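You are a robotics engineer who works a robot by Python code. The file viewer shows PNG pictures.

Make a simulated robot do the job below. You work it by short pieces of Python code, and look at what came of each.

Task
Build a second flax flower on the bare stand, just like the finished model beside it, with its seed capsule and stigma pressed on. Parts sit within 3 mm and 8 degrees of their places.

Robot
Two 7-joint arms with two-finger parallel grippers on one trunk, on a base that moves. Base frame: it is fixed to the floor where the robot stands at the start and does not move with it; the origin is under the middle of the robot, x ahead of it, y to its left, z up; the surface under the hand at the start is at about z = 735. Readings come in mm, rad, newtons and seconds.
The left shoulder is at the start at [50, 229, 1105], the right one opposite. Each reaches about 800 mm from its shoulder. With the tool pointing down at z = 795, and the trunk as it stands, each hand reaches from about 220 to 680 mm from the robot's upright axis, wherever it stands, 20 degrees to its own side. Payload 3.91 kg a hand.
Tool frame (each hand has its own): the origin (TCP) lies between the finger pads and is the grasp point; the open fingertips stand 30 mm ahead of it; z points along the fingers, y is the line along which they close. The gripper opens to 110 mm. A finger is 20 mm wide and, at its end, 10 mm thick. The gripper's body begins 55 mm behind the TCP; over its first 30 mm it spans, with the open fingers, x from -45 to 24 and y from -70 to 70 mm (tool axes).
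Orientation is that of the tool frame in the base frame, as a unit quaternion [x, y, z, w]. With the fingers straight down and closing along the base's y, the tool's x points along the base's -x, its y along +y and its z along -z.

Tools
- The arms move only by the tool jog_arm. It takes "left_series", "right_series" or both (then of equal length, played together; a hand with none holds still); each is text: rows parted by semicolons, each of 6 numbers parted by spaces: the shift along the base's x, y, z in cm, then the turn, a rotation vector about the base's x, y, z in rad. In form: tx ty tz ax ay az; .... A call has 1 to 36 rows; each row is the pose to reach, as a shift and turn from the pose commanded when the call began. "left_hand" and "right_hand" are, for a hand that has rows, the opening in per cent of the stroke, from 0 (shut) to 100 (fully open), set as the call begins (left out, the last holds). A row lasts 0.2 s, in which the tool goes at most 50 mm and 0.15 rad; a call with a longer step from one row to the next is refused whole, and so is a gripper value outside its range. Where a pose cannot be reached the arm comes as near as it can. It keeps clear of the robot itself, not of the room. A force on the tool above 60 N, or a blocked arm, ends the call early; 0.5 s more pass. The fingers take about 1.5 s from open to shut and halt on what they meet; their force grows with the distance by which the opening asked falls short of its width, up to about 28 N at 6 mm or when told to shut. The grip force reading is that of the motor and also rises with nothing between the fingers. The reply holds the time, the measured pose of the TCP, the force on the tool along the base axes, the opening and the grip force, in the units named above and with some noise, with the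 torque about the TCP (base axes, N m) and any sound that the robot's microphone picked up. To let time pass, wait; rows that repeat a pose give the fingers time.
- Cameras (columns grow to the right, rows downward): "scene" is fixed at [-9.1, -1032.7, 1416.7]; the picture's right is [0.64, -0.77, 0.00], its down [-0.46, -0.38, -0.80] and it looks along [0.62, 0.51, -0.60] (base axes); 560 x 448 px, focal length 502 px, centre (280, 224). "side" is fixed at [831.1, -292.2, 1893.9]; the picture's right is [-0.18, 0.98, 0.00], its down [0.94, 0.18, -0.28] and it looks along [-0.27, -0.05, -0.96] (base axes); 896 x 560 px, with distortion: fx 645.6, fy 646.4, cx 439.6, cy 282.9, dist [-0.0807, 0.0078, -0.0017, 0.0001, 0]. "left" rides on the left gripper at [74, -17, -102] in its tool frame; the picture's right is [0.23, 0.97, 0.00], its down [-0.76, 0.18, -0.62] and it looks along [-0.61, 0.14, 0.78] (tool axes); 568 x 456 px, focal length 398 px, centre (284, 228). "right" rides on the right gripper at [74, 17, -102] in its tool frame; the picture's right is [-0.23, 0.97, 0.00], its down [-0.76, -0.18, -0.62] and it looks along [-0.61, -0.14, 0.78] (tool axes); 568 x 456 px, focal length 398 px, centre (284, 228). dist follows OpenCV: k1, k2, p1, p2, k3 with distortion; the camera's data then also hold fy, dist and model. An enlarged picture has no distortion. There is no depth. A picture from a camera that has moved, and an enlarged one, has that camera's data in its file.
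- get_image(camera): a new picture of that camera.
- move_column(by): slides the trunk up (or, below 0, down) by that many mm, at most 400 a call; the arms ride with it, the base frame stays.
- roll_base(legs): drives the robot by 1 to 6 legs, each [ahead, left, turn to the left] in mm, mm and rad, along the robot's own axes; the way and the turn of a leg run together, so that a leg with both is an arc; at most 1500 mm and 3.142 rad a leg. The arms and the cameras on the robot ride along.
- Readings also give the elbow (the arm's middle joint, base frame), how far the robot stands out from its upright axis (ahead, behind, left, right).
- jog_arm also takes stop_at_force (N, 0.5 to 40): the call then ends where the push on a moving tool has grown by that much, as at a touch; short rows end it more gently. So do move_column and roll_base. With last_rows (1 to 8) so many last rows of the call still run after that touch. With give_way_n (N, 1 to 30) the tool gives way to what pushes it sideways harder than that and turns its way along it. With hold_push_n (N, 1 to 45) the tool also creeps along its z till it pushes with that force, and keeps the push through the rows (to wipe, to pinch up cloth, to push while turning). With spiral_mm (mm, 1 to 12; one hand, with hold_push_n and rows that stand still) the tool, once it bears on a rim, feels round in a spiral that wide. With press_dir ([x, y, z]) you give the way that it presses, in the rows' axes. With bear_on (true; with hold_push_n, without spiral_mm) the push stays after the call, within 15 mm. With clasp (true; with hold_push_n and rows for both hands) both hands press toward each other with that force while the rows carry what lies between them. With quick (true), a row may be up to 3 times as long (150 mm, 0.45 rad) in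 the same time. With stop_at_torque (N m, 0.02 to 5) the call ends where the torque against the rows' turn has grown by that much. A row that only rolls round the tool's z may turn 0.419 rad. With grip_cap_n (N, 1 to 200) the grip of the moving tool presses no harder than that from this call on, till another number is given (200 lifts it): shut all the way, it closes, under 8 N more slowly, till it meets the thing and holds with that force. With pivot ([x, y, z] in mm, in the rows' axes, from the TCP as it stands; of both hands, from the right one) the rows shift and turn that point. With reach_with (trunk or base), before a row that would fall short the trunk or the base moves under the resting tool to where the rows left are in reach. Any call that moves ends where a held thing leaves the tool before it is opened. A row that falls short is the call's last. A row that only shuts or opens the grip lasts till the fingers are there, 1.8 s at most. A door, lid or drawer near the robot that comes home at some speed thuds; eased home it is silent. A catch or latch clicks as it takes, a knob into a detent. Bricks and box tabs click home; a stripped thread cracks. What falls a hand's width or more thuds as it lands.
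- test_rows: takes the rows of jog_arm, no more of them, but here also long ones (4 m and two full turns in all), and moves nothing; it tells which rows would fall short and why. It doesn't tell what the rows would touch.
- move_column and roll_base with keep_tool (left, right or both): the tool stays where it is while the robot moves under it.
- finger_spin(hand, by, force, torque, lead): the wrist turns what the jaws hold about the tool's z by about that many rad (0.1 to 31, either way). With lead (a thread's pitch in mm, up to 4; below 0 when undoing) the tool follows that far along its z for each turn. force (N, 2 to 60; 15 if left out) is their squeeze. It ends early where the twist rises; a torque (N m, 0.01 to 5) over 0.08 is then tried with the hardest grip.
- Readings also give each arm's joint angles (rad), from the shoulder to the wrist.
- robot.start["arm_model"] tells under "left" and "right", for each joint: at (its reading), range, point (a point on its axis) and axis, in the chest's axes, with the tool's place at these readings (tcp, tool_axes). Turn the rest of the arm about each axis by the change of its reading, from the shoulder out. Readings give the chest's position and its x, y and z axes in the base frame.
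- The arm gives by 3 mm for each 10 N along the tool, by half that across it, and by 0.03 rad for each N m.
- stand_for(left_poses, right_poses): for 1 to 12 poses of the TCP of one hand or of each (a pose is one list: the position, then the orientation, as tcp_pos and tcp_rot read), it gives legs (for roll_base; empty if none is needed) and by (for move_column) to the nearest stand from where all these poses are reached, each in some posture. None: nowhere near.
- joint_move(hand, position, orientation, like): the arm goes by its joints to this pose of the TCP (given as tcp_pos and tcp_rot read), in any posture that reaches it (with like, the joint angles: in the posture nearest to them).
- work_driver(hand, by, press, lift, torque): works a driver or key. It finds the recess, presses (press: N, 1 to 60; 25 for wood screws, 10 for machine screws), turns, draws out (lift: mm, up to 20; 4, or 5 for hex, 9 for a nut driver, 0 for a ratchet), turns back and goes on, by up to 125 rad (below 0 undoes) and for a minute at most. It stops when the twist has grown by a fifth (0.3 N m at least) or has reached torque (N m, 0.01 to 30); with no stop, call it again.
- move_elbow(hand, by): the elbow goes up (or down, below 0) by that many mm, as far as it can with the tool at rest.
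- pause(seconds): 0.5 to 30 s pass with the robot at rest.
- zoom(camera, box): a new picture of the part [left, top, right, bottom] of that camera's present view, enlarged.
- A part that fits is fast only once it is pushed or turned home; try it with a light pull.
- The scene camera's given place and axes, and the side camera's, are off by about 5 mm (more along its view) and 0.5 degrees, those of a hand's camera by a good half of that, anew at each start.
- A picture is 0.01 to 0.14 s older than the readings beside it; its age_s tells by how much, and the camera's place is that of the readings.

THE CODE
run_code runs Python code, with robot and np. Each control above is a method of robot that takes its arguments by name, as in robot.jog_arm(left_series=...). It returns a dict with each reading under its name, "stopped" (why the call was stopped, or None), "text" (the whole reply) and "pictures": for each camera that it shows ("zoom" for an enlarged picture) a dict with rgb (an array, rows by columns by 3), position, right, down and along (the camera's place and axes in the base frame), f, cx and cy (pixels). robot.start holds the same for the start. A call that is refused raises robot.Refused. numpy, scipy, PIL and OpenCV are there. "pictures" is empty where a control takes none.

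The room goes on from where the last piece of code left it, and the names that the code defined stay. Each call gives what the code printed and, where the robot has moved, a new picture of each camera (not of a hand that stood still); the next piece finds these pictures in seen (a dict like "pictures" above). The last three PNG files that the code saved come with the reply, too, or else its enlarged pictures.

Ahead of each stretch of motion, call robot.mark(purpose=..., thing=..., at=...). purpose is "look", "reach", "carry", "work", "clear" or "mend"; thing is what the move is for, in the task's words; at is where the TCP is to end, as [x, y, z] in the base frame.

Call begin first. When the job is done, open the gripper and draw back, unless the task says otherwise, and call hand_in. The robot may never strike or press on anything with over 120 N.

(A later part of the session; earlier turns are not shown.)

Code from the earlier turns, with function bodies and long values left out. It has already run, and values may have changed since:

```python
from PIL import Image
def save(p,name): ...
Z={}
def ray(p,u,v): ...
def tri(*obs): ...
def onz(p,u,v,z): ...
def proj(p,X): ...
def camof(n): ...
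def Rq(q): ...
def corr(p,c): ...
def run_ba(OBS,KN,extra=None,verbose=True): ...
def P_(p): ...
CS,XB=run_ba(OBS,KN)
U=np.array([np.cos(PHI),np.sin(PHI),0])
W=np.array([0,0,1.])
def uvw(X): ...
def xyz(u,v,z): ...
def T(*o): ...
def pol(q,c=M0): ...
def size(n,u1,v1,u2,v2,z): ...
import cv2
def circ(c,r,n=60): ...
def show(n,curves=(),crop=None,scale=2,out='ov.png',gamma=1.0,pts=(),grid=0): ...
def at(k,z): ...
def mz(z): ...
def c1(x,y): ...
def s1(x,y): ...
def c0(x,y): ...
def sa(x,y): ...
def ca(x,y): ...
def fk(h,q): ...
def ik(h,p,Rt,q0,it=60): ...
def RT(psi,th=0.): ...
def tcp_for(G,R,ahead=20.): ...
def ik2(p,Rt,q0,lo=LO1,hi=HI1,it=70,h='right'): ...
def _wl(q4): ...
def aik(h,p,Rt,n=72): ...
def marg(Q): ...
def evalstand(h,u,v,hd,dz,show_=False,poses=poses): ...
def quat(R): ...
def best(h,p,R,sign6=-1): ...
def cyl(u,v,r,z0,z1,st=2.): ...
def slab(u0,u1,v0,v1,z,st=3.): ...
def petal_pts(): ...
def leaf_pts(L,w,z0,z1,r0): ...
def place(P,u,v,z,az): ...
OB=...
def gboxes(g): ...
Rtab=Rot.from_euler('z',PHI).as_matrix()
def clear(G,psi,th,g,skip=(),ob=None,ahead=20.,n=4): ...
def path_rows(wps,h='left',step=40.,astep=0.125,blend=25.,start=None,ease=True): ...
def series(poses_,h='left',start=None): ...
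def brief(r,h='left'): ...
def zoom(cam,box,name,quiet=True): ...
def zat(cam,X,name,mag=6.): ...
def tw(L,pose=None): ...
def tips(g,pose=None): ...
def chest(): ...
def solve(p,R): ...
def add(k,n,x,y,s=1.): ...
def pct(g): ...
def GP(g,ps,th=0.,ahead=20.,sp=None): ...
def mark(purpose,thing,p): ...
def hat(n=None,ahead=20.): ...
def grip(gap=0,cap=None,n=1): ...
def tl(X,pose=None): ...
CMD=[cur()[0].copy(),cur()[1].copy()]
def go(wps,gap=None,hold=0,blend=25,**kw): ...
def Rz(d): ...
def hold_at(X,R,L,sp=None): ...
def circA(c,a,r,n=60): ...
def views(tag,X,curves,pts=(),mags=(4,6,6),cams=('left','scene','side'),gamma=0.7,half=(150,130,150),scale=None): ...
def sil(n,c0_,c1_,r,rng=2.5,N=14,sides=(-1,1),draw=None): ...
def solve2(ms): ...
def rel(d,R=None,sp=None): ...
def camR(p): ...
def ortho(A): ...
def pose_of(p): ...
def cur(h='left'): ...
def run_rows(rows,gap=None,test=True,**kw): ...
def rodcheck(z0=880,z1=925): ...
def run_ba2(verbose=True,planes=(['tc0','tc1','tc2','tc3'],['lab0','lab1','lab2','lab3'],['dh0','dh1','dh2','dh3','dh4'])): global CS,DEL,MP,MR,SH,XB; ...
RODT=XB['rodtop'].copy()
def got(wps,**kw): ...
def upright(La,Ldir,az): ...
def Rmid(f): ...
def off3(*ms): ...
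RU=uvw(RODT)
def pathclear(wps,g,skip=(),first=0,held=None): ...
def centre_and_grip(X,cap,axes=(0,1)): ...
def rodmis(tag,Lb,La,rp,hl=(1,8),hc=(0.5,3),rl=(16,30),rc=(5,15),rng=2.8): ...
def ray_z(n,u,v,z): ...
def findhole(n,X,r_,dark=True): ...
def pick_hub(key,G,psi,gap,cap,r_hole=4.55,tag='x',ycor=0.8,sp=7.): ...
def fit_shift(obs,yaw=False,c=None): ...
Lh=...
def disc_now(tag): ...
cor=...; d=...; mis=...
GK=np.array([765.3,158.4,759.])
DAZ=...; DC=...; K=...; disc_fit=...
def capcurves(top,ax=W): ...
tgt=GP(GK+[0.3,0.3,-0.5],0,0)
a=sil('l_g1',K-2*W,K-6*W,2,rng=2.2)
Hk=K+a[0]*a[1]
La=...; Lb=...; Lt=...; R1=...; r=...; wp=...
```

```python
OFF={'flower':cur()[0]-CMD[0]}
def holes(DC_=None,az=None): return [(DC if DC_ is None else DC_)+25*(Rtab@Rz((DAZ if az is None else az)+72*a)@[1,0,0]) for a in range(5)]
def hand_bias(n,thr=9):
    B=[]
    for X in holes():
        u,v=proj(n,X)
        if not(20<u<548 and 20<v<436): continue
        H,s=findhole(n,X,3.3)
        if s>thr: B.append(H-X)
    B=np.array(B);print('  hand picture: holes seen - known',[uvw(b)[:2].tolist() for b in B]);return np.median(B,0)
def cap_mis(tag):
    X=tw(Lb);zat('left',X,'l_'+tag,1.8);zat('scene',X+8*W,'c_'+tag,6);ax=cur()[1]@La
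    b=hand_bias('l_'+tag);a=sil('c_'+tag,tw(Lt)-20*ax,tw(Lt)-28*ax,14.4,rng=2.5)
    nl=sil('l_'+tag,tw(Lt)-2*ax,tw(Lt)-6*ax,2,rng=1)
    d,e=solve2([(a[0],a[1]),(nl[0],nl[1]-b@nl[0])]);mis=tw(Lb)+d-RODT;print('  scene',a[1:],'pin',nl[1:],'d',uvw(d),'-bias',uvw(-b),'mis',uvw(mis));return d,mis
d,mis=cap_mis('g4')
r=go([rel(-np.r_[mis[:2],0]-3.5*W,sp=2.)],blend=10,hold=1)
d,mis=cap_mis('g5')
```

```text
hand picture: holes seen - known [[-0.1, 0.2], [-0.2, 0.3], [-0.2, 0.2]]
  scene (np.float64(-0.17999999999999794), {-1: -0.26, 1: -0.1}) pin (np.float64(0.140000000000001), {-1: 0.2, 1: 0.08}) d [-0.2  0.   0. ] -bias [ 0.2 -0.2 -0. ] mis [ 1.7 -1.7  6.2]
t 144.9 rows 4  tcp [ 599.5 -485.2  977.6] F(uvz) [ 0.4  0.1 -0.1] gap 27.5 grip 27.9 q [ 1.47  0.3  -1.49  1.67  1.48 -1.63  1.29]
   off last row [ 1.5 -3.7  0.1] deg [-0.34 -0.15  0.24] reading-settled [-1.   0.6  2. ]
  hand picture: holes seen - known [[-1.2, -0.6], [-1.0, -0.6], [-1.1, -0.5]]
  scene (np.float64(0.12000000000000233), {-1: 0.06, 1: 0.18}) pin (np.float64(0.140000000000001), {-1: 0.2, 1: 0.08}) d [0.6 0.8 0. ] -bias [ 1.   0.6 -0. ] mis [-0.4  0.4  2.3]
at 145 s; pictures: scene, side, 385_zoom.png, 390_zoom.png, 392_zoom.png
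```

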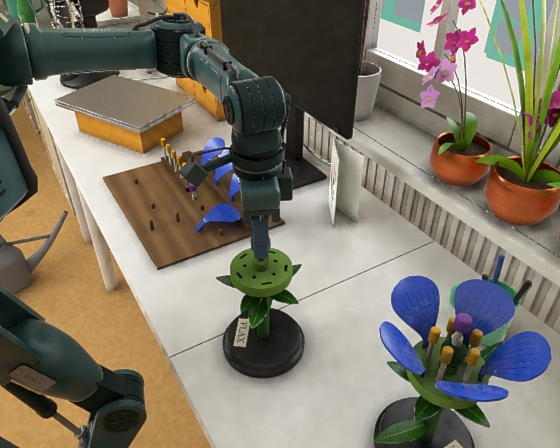

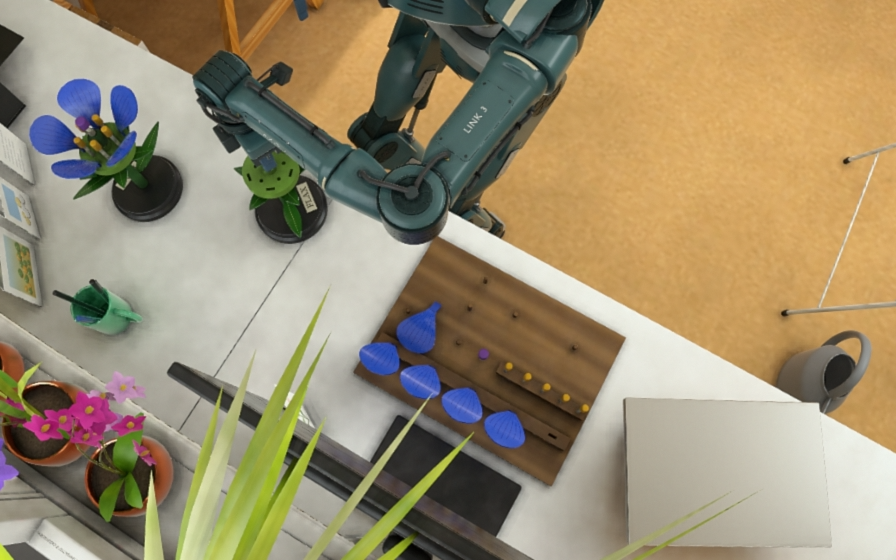

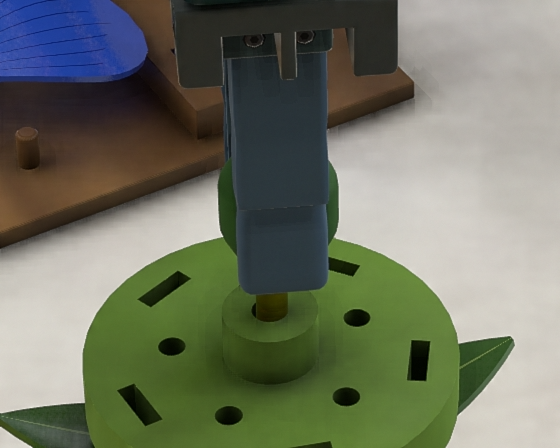

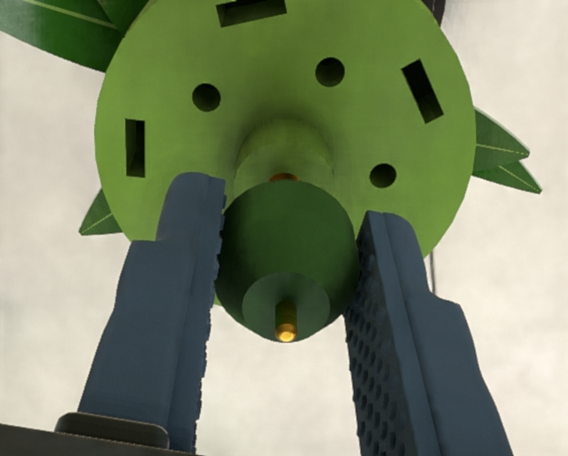

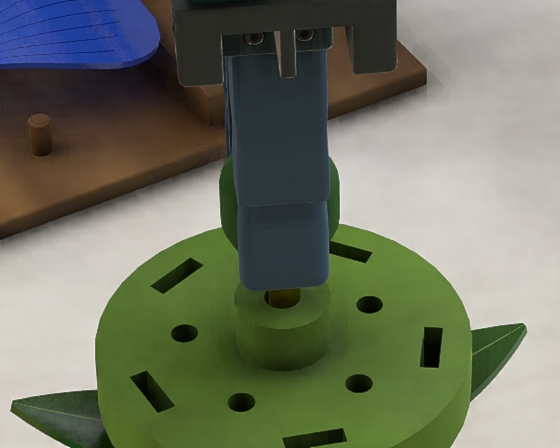

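```python
mark('work','seed capsule, pressed on',hold_at(at('rodtop',925.7),R1,Lb)[0])
cor=-np.r_[mis[:2],0]*0.6
r=go([rel(cor-1.5*W,sp=1.),rel(cor-18*W,sp=1.)],blend=5,hold=2,stop_at_force=6)
print('bottom',uvw(tw(Lb)+d),r['text'].split('\n')[-3:])
ax=cur()[1]@La
views('g6',tw(Lb)+8*W,capcurves(tw(Lt),ax)+[circ(DC+14.2*W,12)],pts=[tw(Lt)],mags=(2.2,6),cams=('left','scene'),half=(0,150))
```

```text
t 149.2 rows 21  tcp [ 600.7 -484.3  960.9] F(uvz) [ 0.3 -0.9  0.4] gap 27.5 grip 27.4 q [ 1.44  0.3  -1.51  1.67  1.44 -1.6   1.28]
   off last row [ 2.4 -2.6  1.4] deg [-0.31 -0.11  0.23] reading-settled [-1.6 -0.5  0.4]
bottom [ 602.3 -484.3  925. ] ['stands out: [477.0, 295.0, 355.0, 601.0]', 'chest position: [65.7, -391.6, 1180.9]', 'chest axes: [[0.7779, -0.6284, 0.0], [0.6284, 0.7779, 0.0], [0.0, 0.0, 1.0]]']
l_g6 crop None scale 2 mm/px 0.170
c_g6 crop (129, 73, 429, 373) scale 3 mm/px 0.246
at 149 s; pictures: scene, left, side, v_left.png, v_scene.png
```

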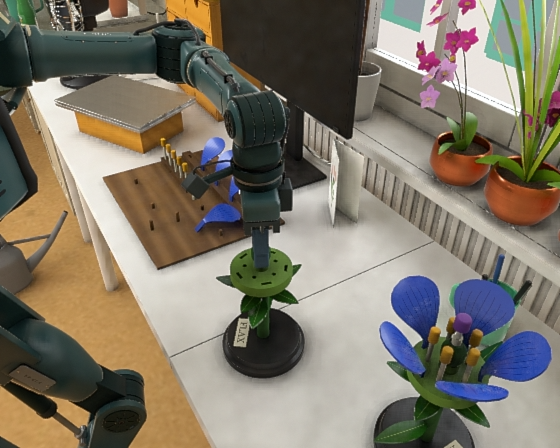

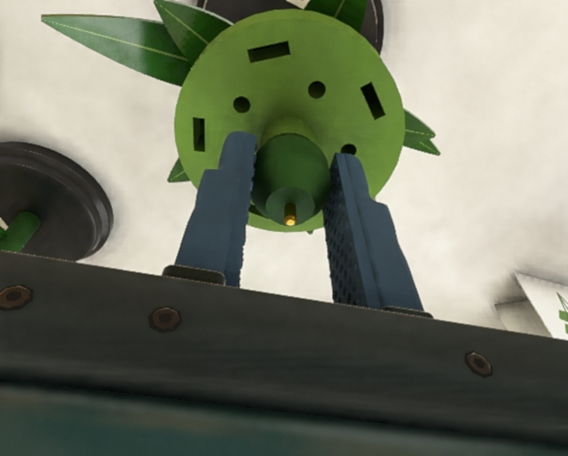

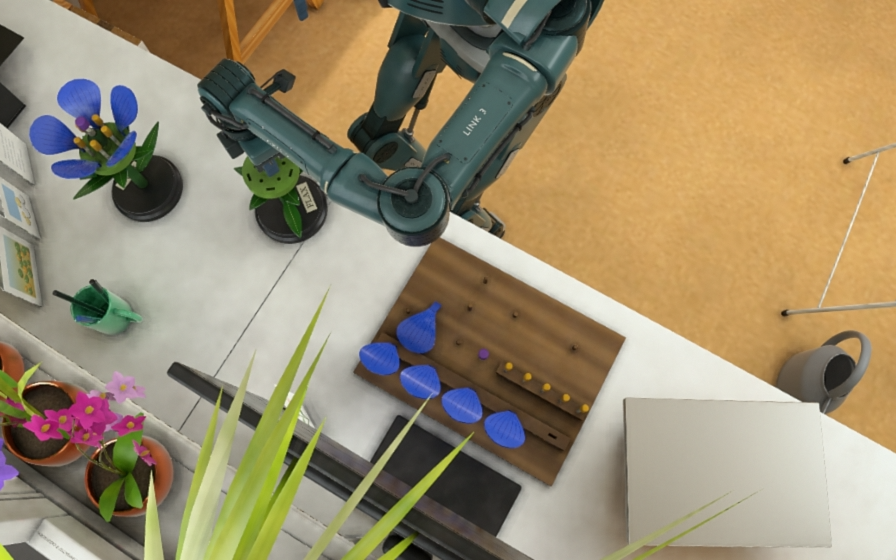

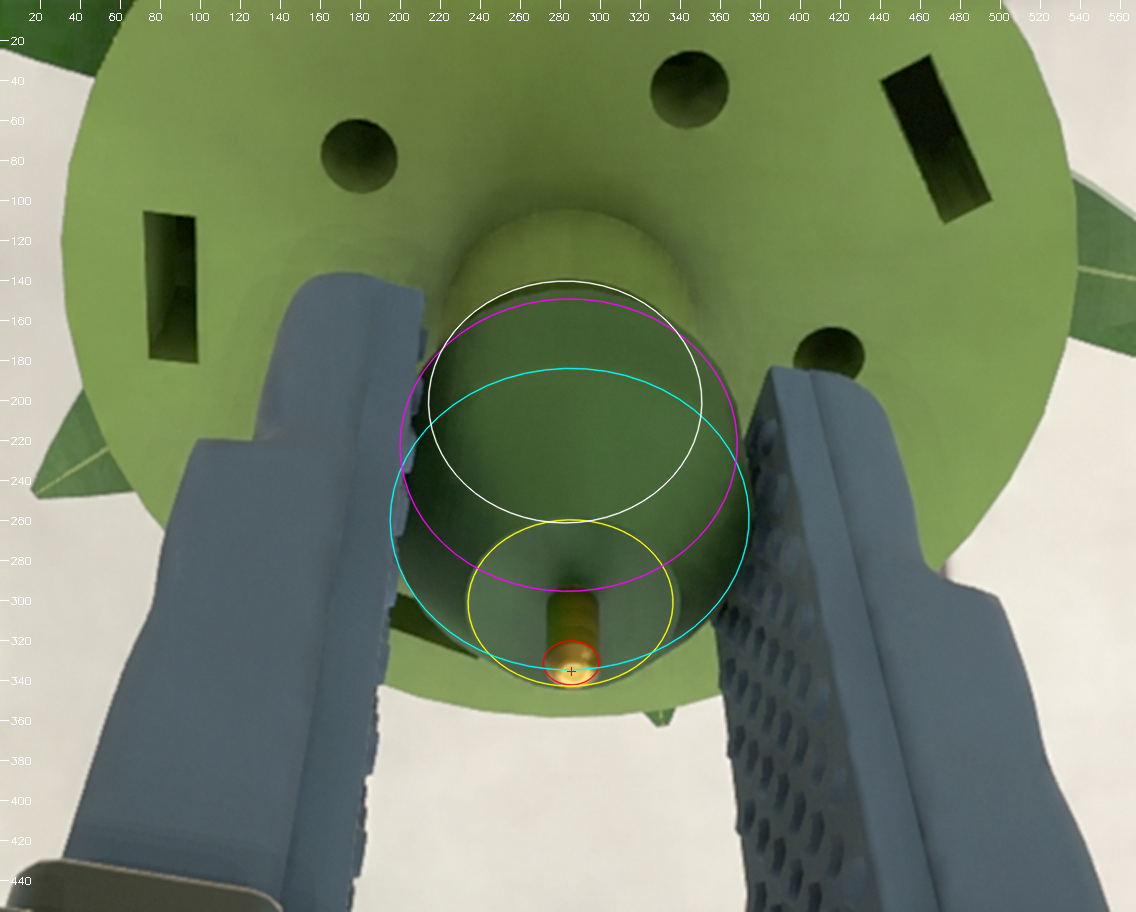

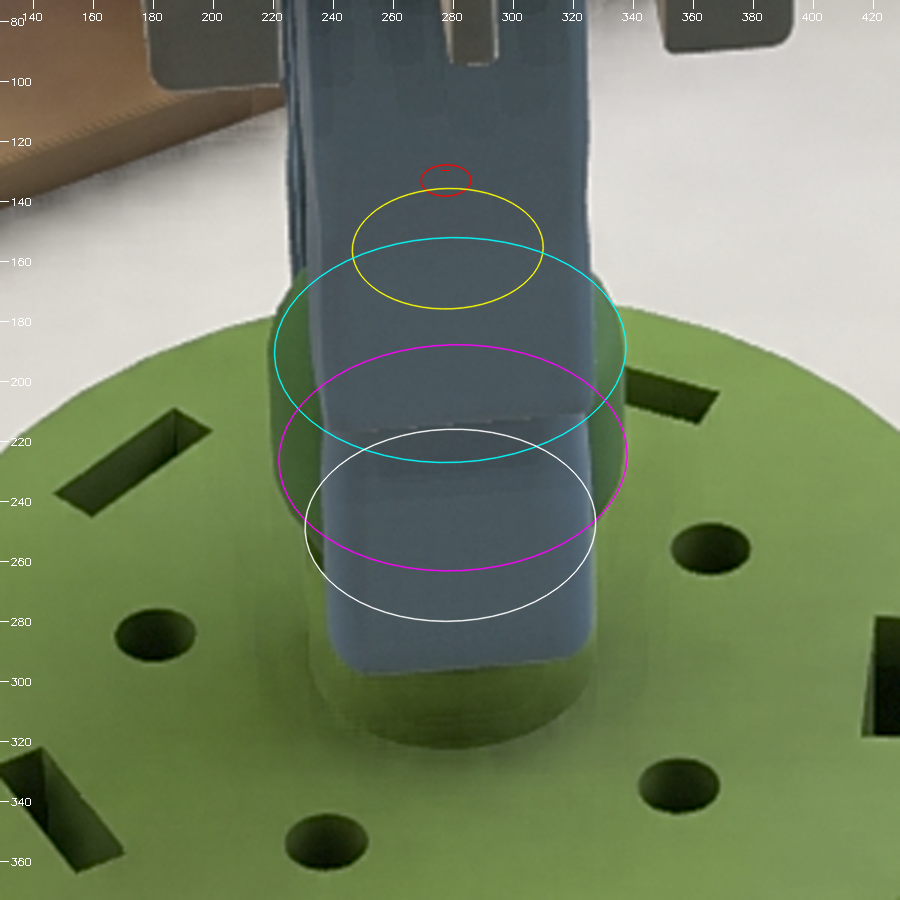

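```python
r=go([rel(-9*W,sp=0.7)],blend=3,hold=3,stop_at_force=20)
print('bottom',uvw(tw(Lb)+d));print(r['text'])
```

```text
t 152.6 rows 16  tcp [ 599.5 -484.7  959.6] F(uvz) [-0.9  3.  19.2] gap 27.5 grip 28.5 q [ 1.44  0.3  -1.51  1.67  1.44 -1.6   1.28]
   off last row [ 1.2 -3.   9.1] deg [-0.53 -0.42  0.3 ] reading-settled [ 0.4 -0.1  0.8]
   ['heard: snap']
bottom [ 601.3 -484.8  923.7]
clock: 152.6
left_tcp_pos: [407.7, -654.7, 960.4]
left_tcp_rot: [0.372, 0.928, -0.005, 0.005]
left_contact_force: [0.1, 3.1, 19.2]
left_mean force: [1.09, 2.71, 18.4]
left_ft_torque: [0.08, -0.1, 0.03]
left_finger_gap: 27.5
left_grasp_force: 28.5
left_joint angles: [1.436, 0.297, -1.508, 1.667, 1.438, -1.597, 1.283]
left_elbow: [524.6, -377.3, 1140.6]
right_tcp_pos: [-54.6, -781.1, 781.2]
right_tcp_rot: [0.333, 0.943, 0.0, 0.001]
right_contact_force: [0.5, -0.3, 0.2]
right_mean force: [0.16, 0.02, 0.19]
right_ft_torque: [0.01, 0.0, 0.01]
right_finger_gap: 110.1
right_grasp_force: 0.0
right_joint angles: [0.368, 1.709, -1.492, 2.33, 0.691, -0.744, 1.037]
right_elbow: [-239.5, -839.2, 1199.9]
left joints allow a turn about the tool's z of: [4.189, -1.745]
trunk travel left (down, up): [-401.0, 102.0]
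robot x, y, heading: [67.1, -390.0, -0.674]
stands out: [477.0, 295.0, 355.0, 601.0]
chest position: [64.3, -390.7, 1181.0]
chest axes: [[0.7779, -0.6284, 0.0014], [0.6284, 0.7779, -0.0003], [-0.001, 0.0011, 1.0]]
heard: snap
at 153 s; pictures: scene, side
```

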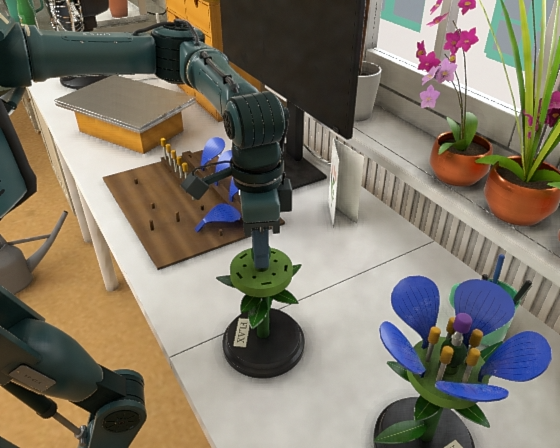

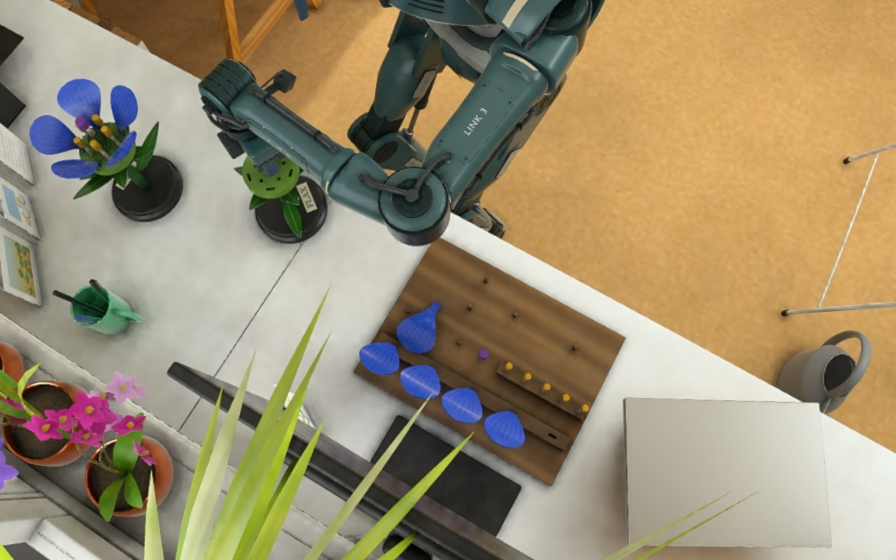

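```python
r=go([rel(10.3*W,sp=2.5)],blend=8,hold=3)
print(r['left_mean force'],uvw(tw(Lb)+d))
```

```text
t 154.3 rows 8  tcp [ 599.6 -484.9  960.2] F(uvz) [-0.1 -3.2 -1.5] gap 27.5 grip 27.9 q [ 1.44  0.3  -1.5   1.67  1.44 -1.6   1.28]
   off last row [ 1.3 -3.2 -0.6] deg [-0.42 -0.15  0.28] reading-settled [-0.3 -0.9  1.3]
[-1.33, -2.71, -1.02] [ 601.4 -484.9  924.3]
at 154 s; pictures: scene, side
```

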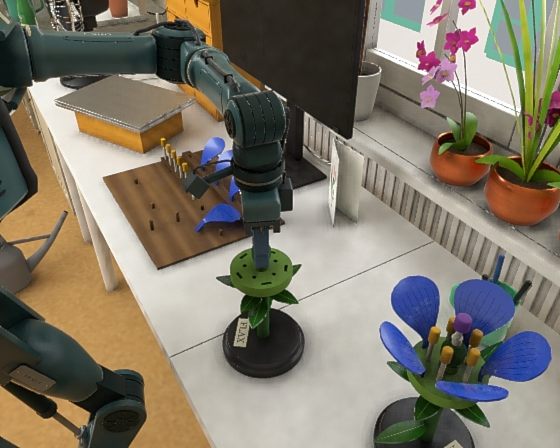

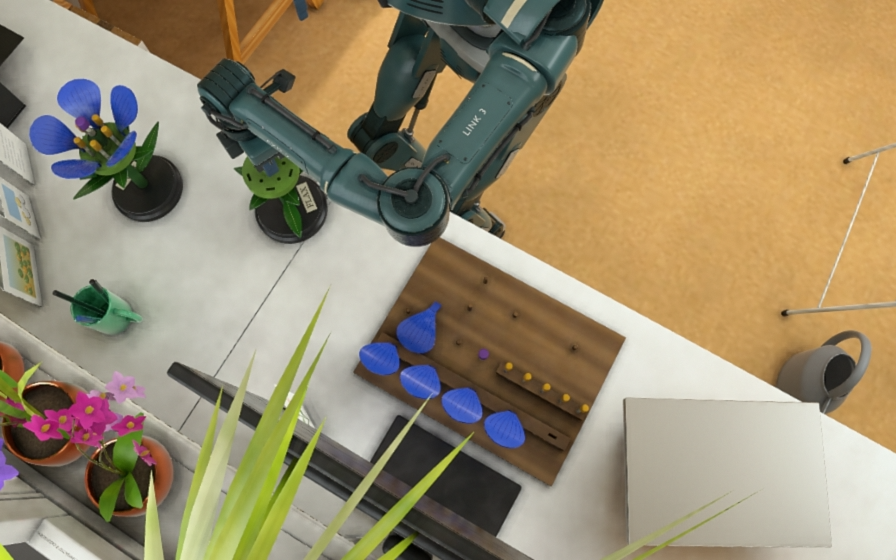

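```python
ST=[]
for a,b in [((266,180),('s_b',159,384)),((235,145),('s_d',363,30)),((206,113),('s_d',450,79)),((178,81),('s_d',538,128)),((151,50),('s_d',627,178))]:
    X,e=tri(('c_tray2',*a),b);ST.append(X);print(uvw(X),e)
for i,X in enumerate(ST[:3]):
    print(i,'filament',sil('l_c1',X-30*W,X-50*W,3,rng=1.2)[1:],'anther',sil('l_c1',X-6*W,X-16*W,7,rng=1.2)[1:])
OB['fcap']=np.r_[cyl(RU[0],RU[1],14.4,926,945),cyl(RU[0],RU[1],11,945,950),cyl(RU[0],RU[1],8,950,955),cyl(RU[0],RU[1],2,955,963.5)]
def st_pose(X,psi,dz=0.,sp=None):
    R=RT(psi,0);return hold_at(X+dz*W,R,np.array([-4.5,0,13.]),sp)
mark('clear','seed capsule',CMD[0]+45*W)
r=grip(40)
r=go([rel(45*W,sp=22.)],blend=10)
wp=[GP((625,-380,985),-20,0),st_pose(ST[0]+xyz(-10,-50,0),0,85),st_pose(ST[0],0,32,25.)]
print(pathclear(wp,26,('tray',)))
mark('reach','first stamen',st_pose(ST[0],0)[0])
off=cur()[0]-CMD[0];OFF['flower']=xyz(1.9,-3.0,0.2);OFF['tray']=xyz(1.2,-1.0,0.5)
def goo(wps,o,**kw): return go([(w[0]-o,)+tuple(w[1:]) for w in wps],**kw)
r=goo(wp,OFF['tray'],gap=26,hold=1)
def stcurves(top,ax=W): return [circA(top-h*ax,ax,rr) for h,rr in ((0,4.5),(3,7),(19,7),(56.5,3),(70,3))]
views('h0',ST[0]-15*W,stcurves(ST[0]),pts=[ST[0]],mags=(2.5,),cams=('left',),half=(0,))
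zat('side',DC+20*W,'s_st',6);zat('scene',DC+20*W,'c_st',6);DC,DAZ=disc_fit(['s_st','c_st'],DAZ,DC)
KT_=RODT+(963.2-RODT[2])*W
show('c_st',capcurves(KT_),scale=2,gamma=0.6,out='ov2.png');show('s_st',capcurves(KT_),crop=(250,80,650,480),scale=2.5,gamma=0.6,out='ov3.png')
```

```text
[676.9  19.9 812.1] [0.0, 0.0]
[677.   55.9 812.4] [0.3, 0.3]
[677.1  91.7 812. ] [0.3, 0.3]
[677.1 127.5 812.3] [0.3, 0.3]
[677.3 163.5 812.6] [0.4, 0.4]
0 filament (np.float64(0.5200000000000016), {-1: 0.36, 1: 0.68}) anther (np.float64(0.40000000000000147), {-1: 1.2, 1: -0.4})
1 filament (np.float64(0.48000000000000154), {-1: 0.44, 1: 0.52}) anther (np.float64(0.3400000000000014), {-1: 1.2, 1: -0.52})
2 filament (np.float64(0.4600000000000015), {-1: 0.44, 1: 0.48}) anther (np.float64(0.38000000000000145), {-1: 1.2, 1: -0.44})
t 154.9 stopped None tcp [ 601.3 -485.6  961.5] F [0.3, 0.0, -0.9] gap 40.2 grip 0.1 q [ 1.44  0.3  -1.5   1.66  1.45 -1.61  1.27]
t 155.9 rows 3  tcp [ 598.8 -484.6 1005.2] F(uvz) [ 0.6 -0.3 -0.3] gap 40.2 grip 0.1 q [ 1.5   0.29 -1.44  1.67  1.52 -1.68  1.28]
   off last row [ 0.5 -3.  -0.6] deg [-0.15  0.31  0.29] reading-settled [ 0.1 -0.7  0.5]
(16, [(12.2, 'fcap', 'tip', 0), (16.4, 'st0', 'tip', 15), (16.5, 'st1', 'tip', 15), (36.4, 'rod', 'tip', 0), (44.6, 'st2', 'tip', 15)])
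t 159.6 rows 17  tcp [671.8  19.3 856.9] F(uvz) [-0.1 -0.4  0.2] gap 25.4 grip 0.1 q [ 1.14  1.61 -1.58  1.78  1.49 -1.13  0.53]
   off last row [ 0.6 -1.6  0.3] deg [-0.37 -0.19 -0.11] reading-settled [-0.5 -2.3 -0.5]
l_h0 crop None scale 2 mm/px 0.177
8 disc centre [ 601.3 -485.2  911.4] az 0.1 res 0.14
at 160 s; pictures: scene, left, side, v_left.png, ov2.png, ov3.png
```

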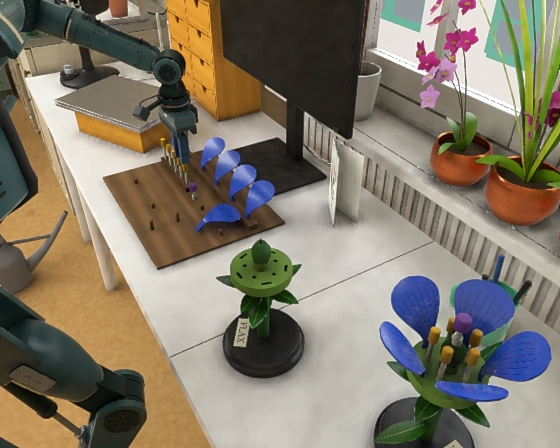

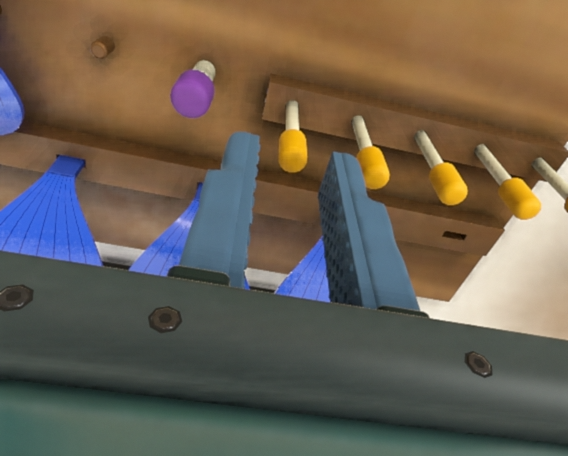

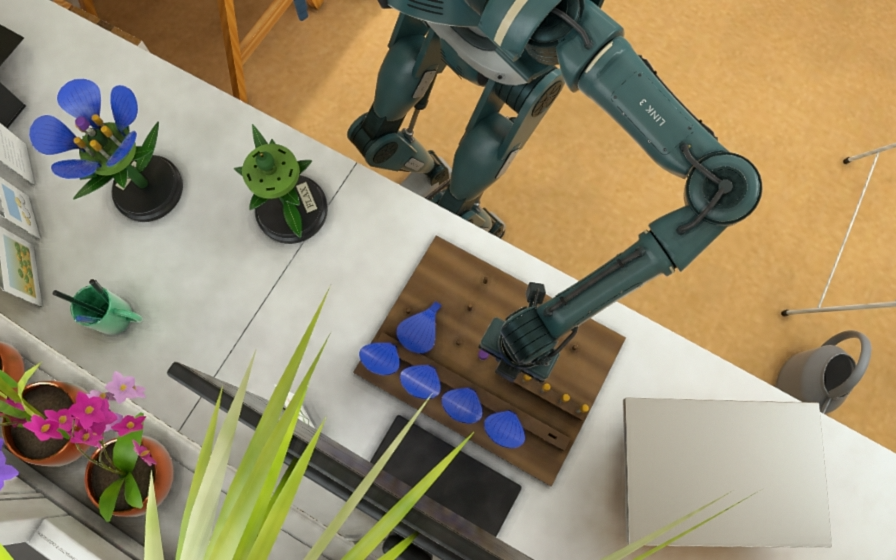

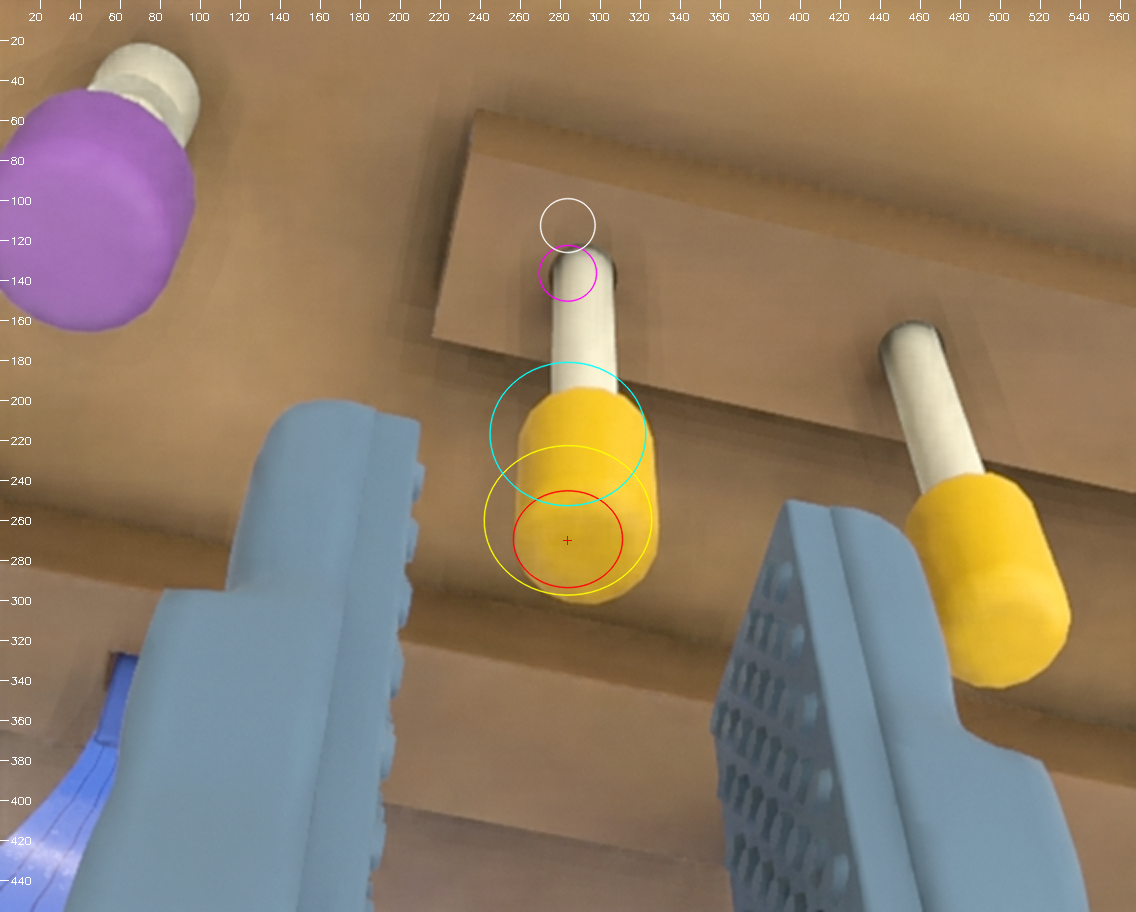

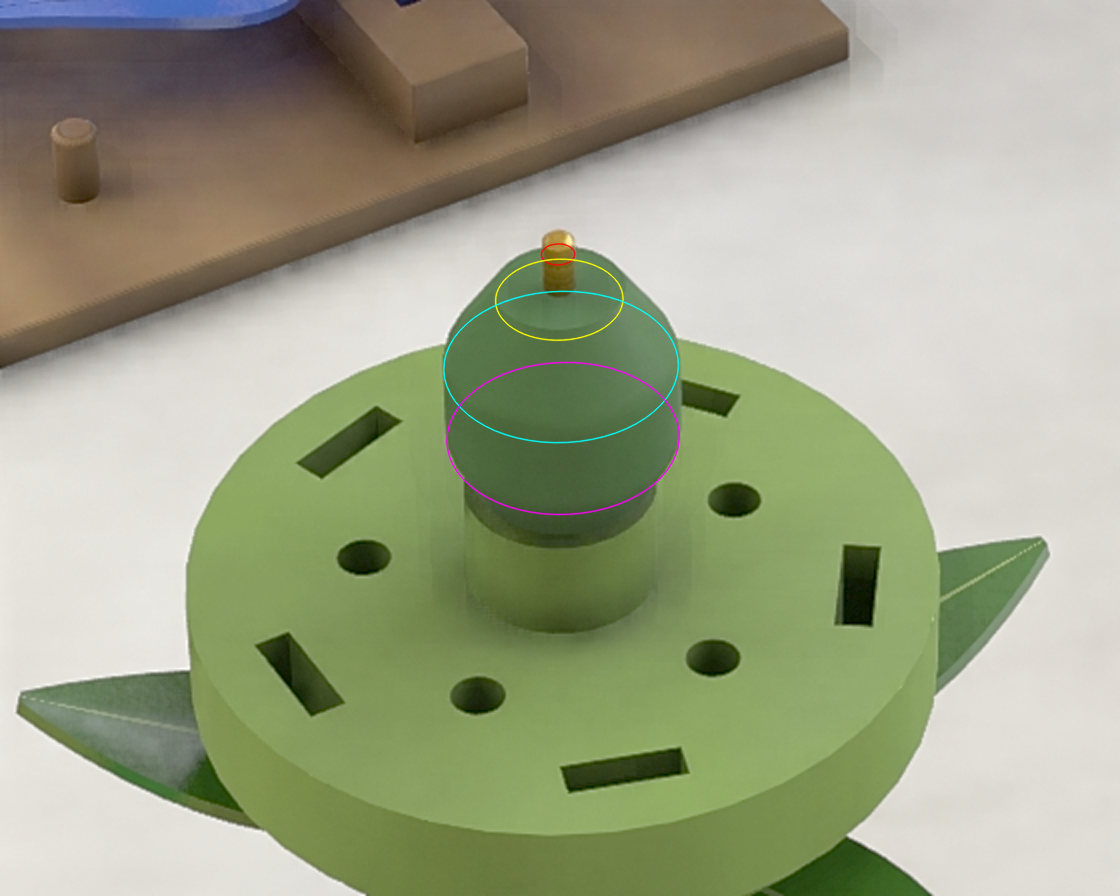

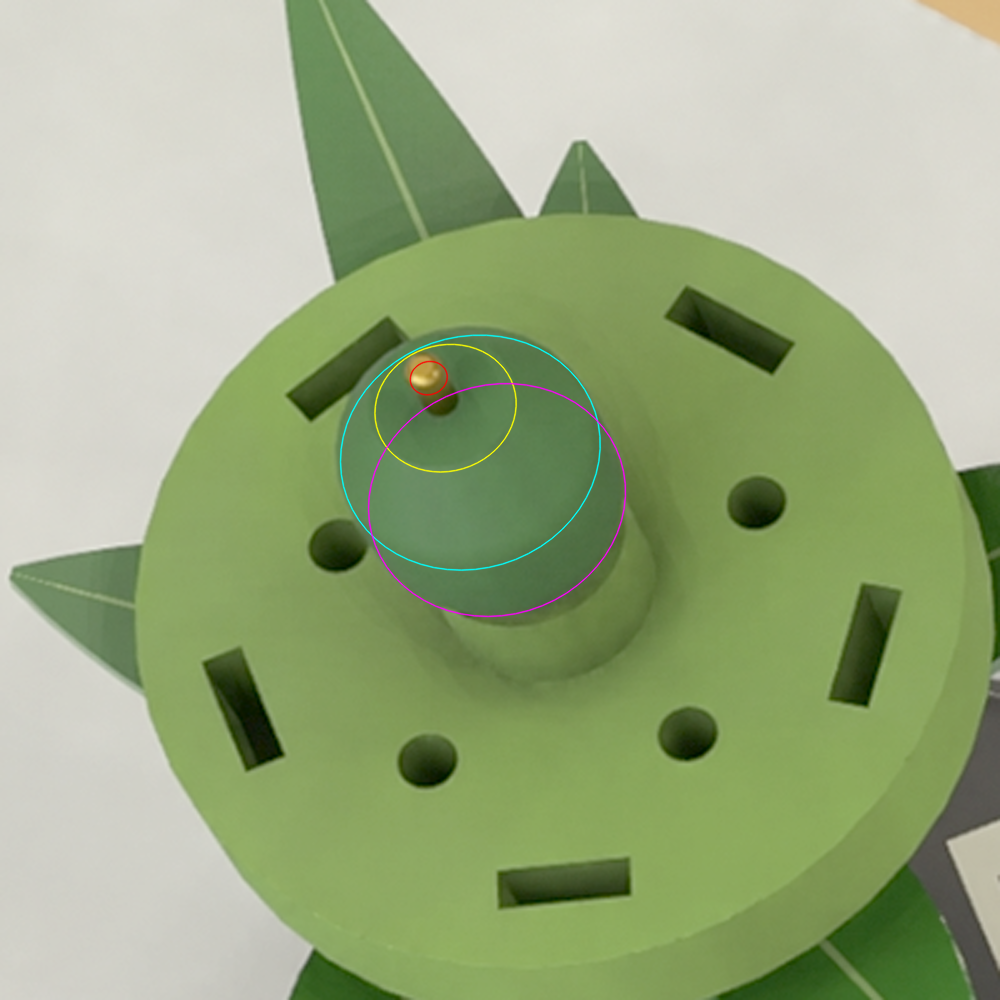

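```python
from scipy import ndimage as ndi
from scipy.spatial import ConvexHull
ANT=((0,4),(1,5.3),(2.5,6),(19,6),(23,3))
def stcurves(top,ax=W): return [circA(top-h*ax,ax,rr) for h,rr in ((2.5,6),(19,6),(70,3))]
def yellow(n):
    a=np.asarray(Z[n]['rgb'],float);return (a[...,0]>1.15*a[...,1]*0.93)&(a[...,2]<0.42*a[...,0])&(a[...,0]>110)&(a[...,1]>0.55*a[...,0])
def blob(n,top,mask,prof=ANT,ax=W):
    """horizontal shift that puts the model's outline on the coloured blob"""
    def sil_(t):
        q=proj(n,np.concatenate([circA(t-h*ax,ax,r_,40) for h,r_ in prof]));hp=q[ConvexHull(q).vertices].astype(np.float32);m=cv2.moments(hp);return np.array([m['m10'],m['m01']])/m['m00'],m['m00']
    c,A=sil_(top);lab_,k=ndi.label(ndi.binary_opening(mask,iterations=2));cm=np.array(ndi.center_of_mass(mask,lab_,range(1,k+1)))[:,::-1]+0.5
    i=np.argmin(np.linalg.norm(cm-c,axis=1));m=ndi.binary_fill_holes(lab_==i+1);cc=np.array(ndi.center_of_mass(m))[::-1]+0.5
    J=np.array([sil_(top+e)[0]-c for e in np.eye(3)[:2]]).T
    return np.r_[np.linalg.solve(J,cc-c),0],round(m.sum()/A,2)
def pick_stamen(i,psi):
    X=ST[i];zat('left',X-10*W,'l_h0',2.5);b,ar=blob('l_h0',X,yellow('l_h0'));print('seen - mapped',uvw(b),'area',ar)
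    assert np.linalg.norm(b)<3.5 and 0.85<ar<1.15
    mark('reach','stamen',st_pose(X,psi)[0])
    r=got([st_pose(X+b,psi,0,11.)],blend=15,hold=1,stop_at_force=5)
    if r is None or r['stopped']: return None
    zat('left',X-10*W,'l_h1',2.5);b,ar=blob('l_h1',X,yellow('l_h1'));print('head in tool',tl(X+b).round(1),ar)
    r=centre_and_grip(X+b,14,axes=(1,)) if abs(tl(X+b)[1])>0.6 else grip(0,cap=14)
    if r['left_grasp_force']<8: r=grip(0)
    zat('left',X-10*W,'l_h2',2.5);b2,ar=blob('l_h2',X,yellow('l_h2'));L=tl(X+b2);print('held',L.round(1),ar);L[1]=0
    return L
def carry_stamen(i,a,psi_pick,psi,Lt,hover=5.):
    pg,Rg=cur();La=Rg.T@W;La[1]=0;La/=np.linalg.norm(La);Lb=Lt-70*La;B0=tw(Lb);Hh=holes()[a]
    def Ru(ps): return upright(La,np.array([-1.,0,0]),ps)
    f=lambda t:Ru(psi_pick+(psi-psi_pick)*t)
    OB.pop('st%d'%i,None);out=(Hh-DC)/25
    p0=hold_at(B0+24*W,Rg,Lb,12.);dp=CMD[0]-pg
    mids=[hold_at(xyz(672,min(uvw(B0)[1]-60,-40),850),f(0.15),Lb),hold_at(xyz(650,-300,955),f(0.65),Lb),hold_at(Hh+xyz(8,25,66),f(1),Lb),hold_at(Hh+45*W,f(1),Lb),hold_at(Hh+hover*W,f(1),Lb,16.)]
    wp=[(p0[0]+dp,)+p0[1:],(p0[0]+dp+60*W,p0[1])]+[(w[0]-OFF['flower'],)+tuple(w[1:]) for w in mids]
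    print(pathclear(wp,12,('tray',),first=3,held=[('part',Lt-35*La,[4,4,35])]))
    mark('carry','stamen into its hole',hold_at(Hh-14*W,f(1),Lb)[0])
    r=go(wp,hold=1);return r,La,Lb,Hh
Lt=pick_stamen(0,0)
if Lt is not None:
    r,La,Lb,Hh=carry_stamen(0,3,0,36,Lt)
    ax=cur()[1]@La;print('tip',uvw(tw(Lb)),'hole',uvw(Hh))
    views('h3',tw(Lb),stcurves(tw(Lt),ax)+[circ(Hh,3.3)],pts=[],mags=(4,6,6),half=(0,110,110))
```

```text
seen - mapped [1.4 2.8 0. ] area 1.17
Traceback (most recent call last):
  File "code80", line 38, in <module>
    Lt=pick_stamen(0,0)
  File "code80", line 18, in pick_stamen
    assert np.linalg.norm(b)<3.5 and 0.85<ar<1.15
           ^^^^^^^^^^^^^^^^^^^^^^^^^^^^^^^^^^^^^^
AssertionError
at 160 s; pictures: 425_zoom.png
```

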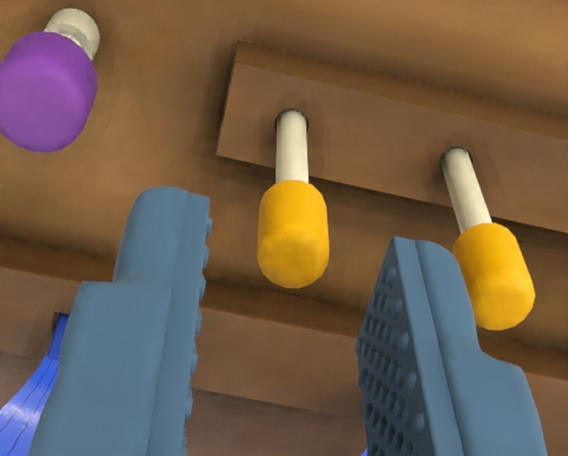

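```python
a=Z['l_h0']['rgb'];print(a[240,292],a[200,292],a[280,292],a[250,340],a[280,250],a[20,400])
def yellow(n):
    a=np.asarray(Z[n]['rgb'],float);return (a[...,2]<0.30*a[...,0])&(a[...,0]>110)&(a[...,1]>0.6*a[...,0])&(a[...,0]>a[...,1])
b,ar=blob('l_h0',ST[0],yellow('l_h0'));print(uvw(b),ar)
im=show('l_h0',[circA(ST[0]+b-h*W,W,r_) for h,r_ in ANT]+[circ(ST[0]+b-56.5*W,3)],crop=(200,80,400,320),scale=3,out=None)
m=cv2.resize((yellow('l_h0')[80:320,200:400]*255).astype(np.uint8),None,fx=3,fy=3);Image.fromarray(np.hstack([im,np.dstack([m]*3)])).save('ov1.png')
```

```text
[213 156  23] [243 180  17] [171 121  24] [117  85  50] [71 51 27] [148 106  62]
[0.9 2.  0. ] 1.01
at 160 s; pictures: ov1.png
```

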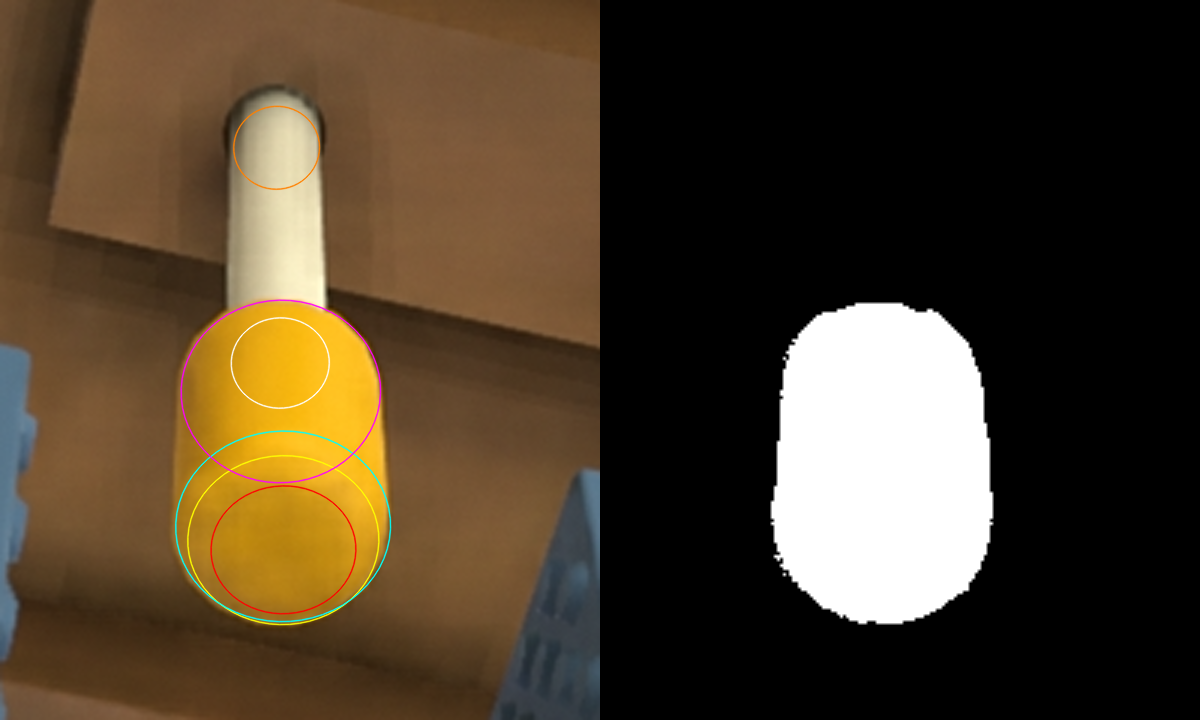

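```python
Lt=pick_stamen(0,0)
if Lt is not None:
    r,La,Lb,Hh=carry_stamen(0,3,0,36,Lt)
    ax=cur()[1]@La;print('tip',uvw(tw(Lb)),'hole',uvw(Hh))
    views('h3',tw(Lb),stcurves(tw(Lt),ax)+[circ(Hh,3.3)],pts=[],mags=(4,6,6),half=(0,110,110))
```

```text
seen - mapped [0.9 2.  0. ] area 1.01
t 161.4 rows 5  tcp [674.5  19.7 824.4] F(uvz) [ 1.  -0.4 -0.4] gap 25.4 grip 0.1 q [ 1.09  1.55 -1.62  1.72  1.47 -1.05  0.54]
   off last row [ 1.7 -3.8 -0.4] deg [-0.23 -0.24  0.17] reading-settled [-0.5  0.3  0.3]
head in tool [-3.4  0.5 12.3] 0.93
t 162.6 stopped None tcp [674.   20.1 824.7] F [0.3, 0.6, -0.6] gap 10.8 grip 11.9 q [ 1.09  1.55 -1.62  1.72  1.47 -1.05  0.54]
held [-2.6  0.7 12.2] 0.66
(22, [(4.7, 'fdisc', 'part', 21), (6.4, 'fcap', 'part', 19), (16.9, 'rod', 'part', 19), (23.5, 'st1', 'part', 3), (25.7, 'stem', 'part', 21)])
t 167.4 rows 23  tcp [ 578.9 -500.7  998. ] F(uvz) [-0.8 -0.1  0.4] gap 10.8 grip 12.6 q [ 1.47  0.23 -1.47  1.67  1.47 -1.66  2.4 ]
   off last row [ 1.9 -2.2 -0.4] deg [-0.16 -0.26 -0.13] reading-settled [ 0.3 -1.   1.6]
tip [ 581.5 -499.4  915.7] hole [ 581.1 -499.9  911.4]
l_h3 crop None scale 2 mm/px 0.120
c_h3 crop (169, 113, 389, 333) scale 4 mm/px 0.244
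s_h3 crop (342, 172, 562, 392) scale 4 mm/px 0.286
at 167 s; pictures: scene, left, side, v_left.png, v_scene.png, v_side.png
```

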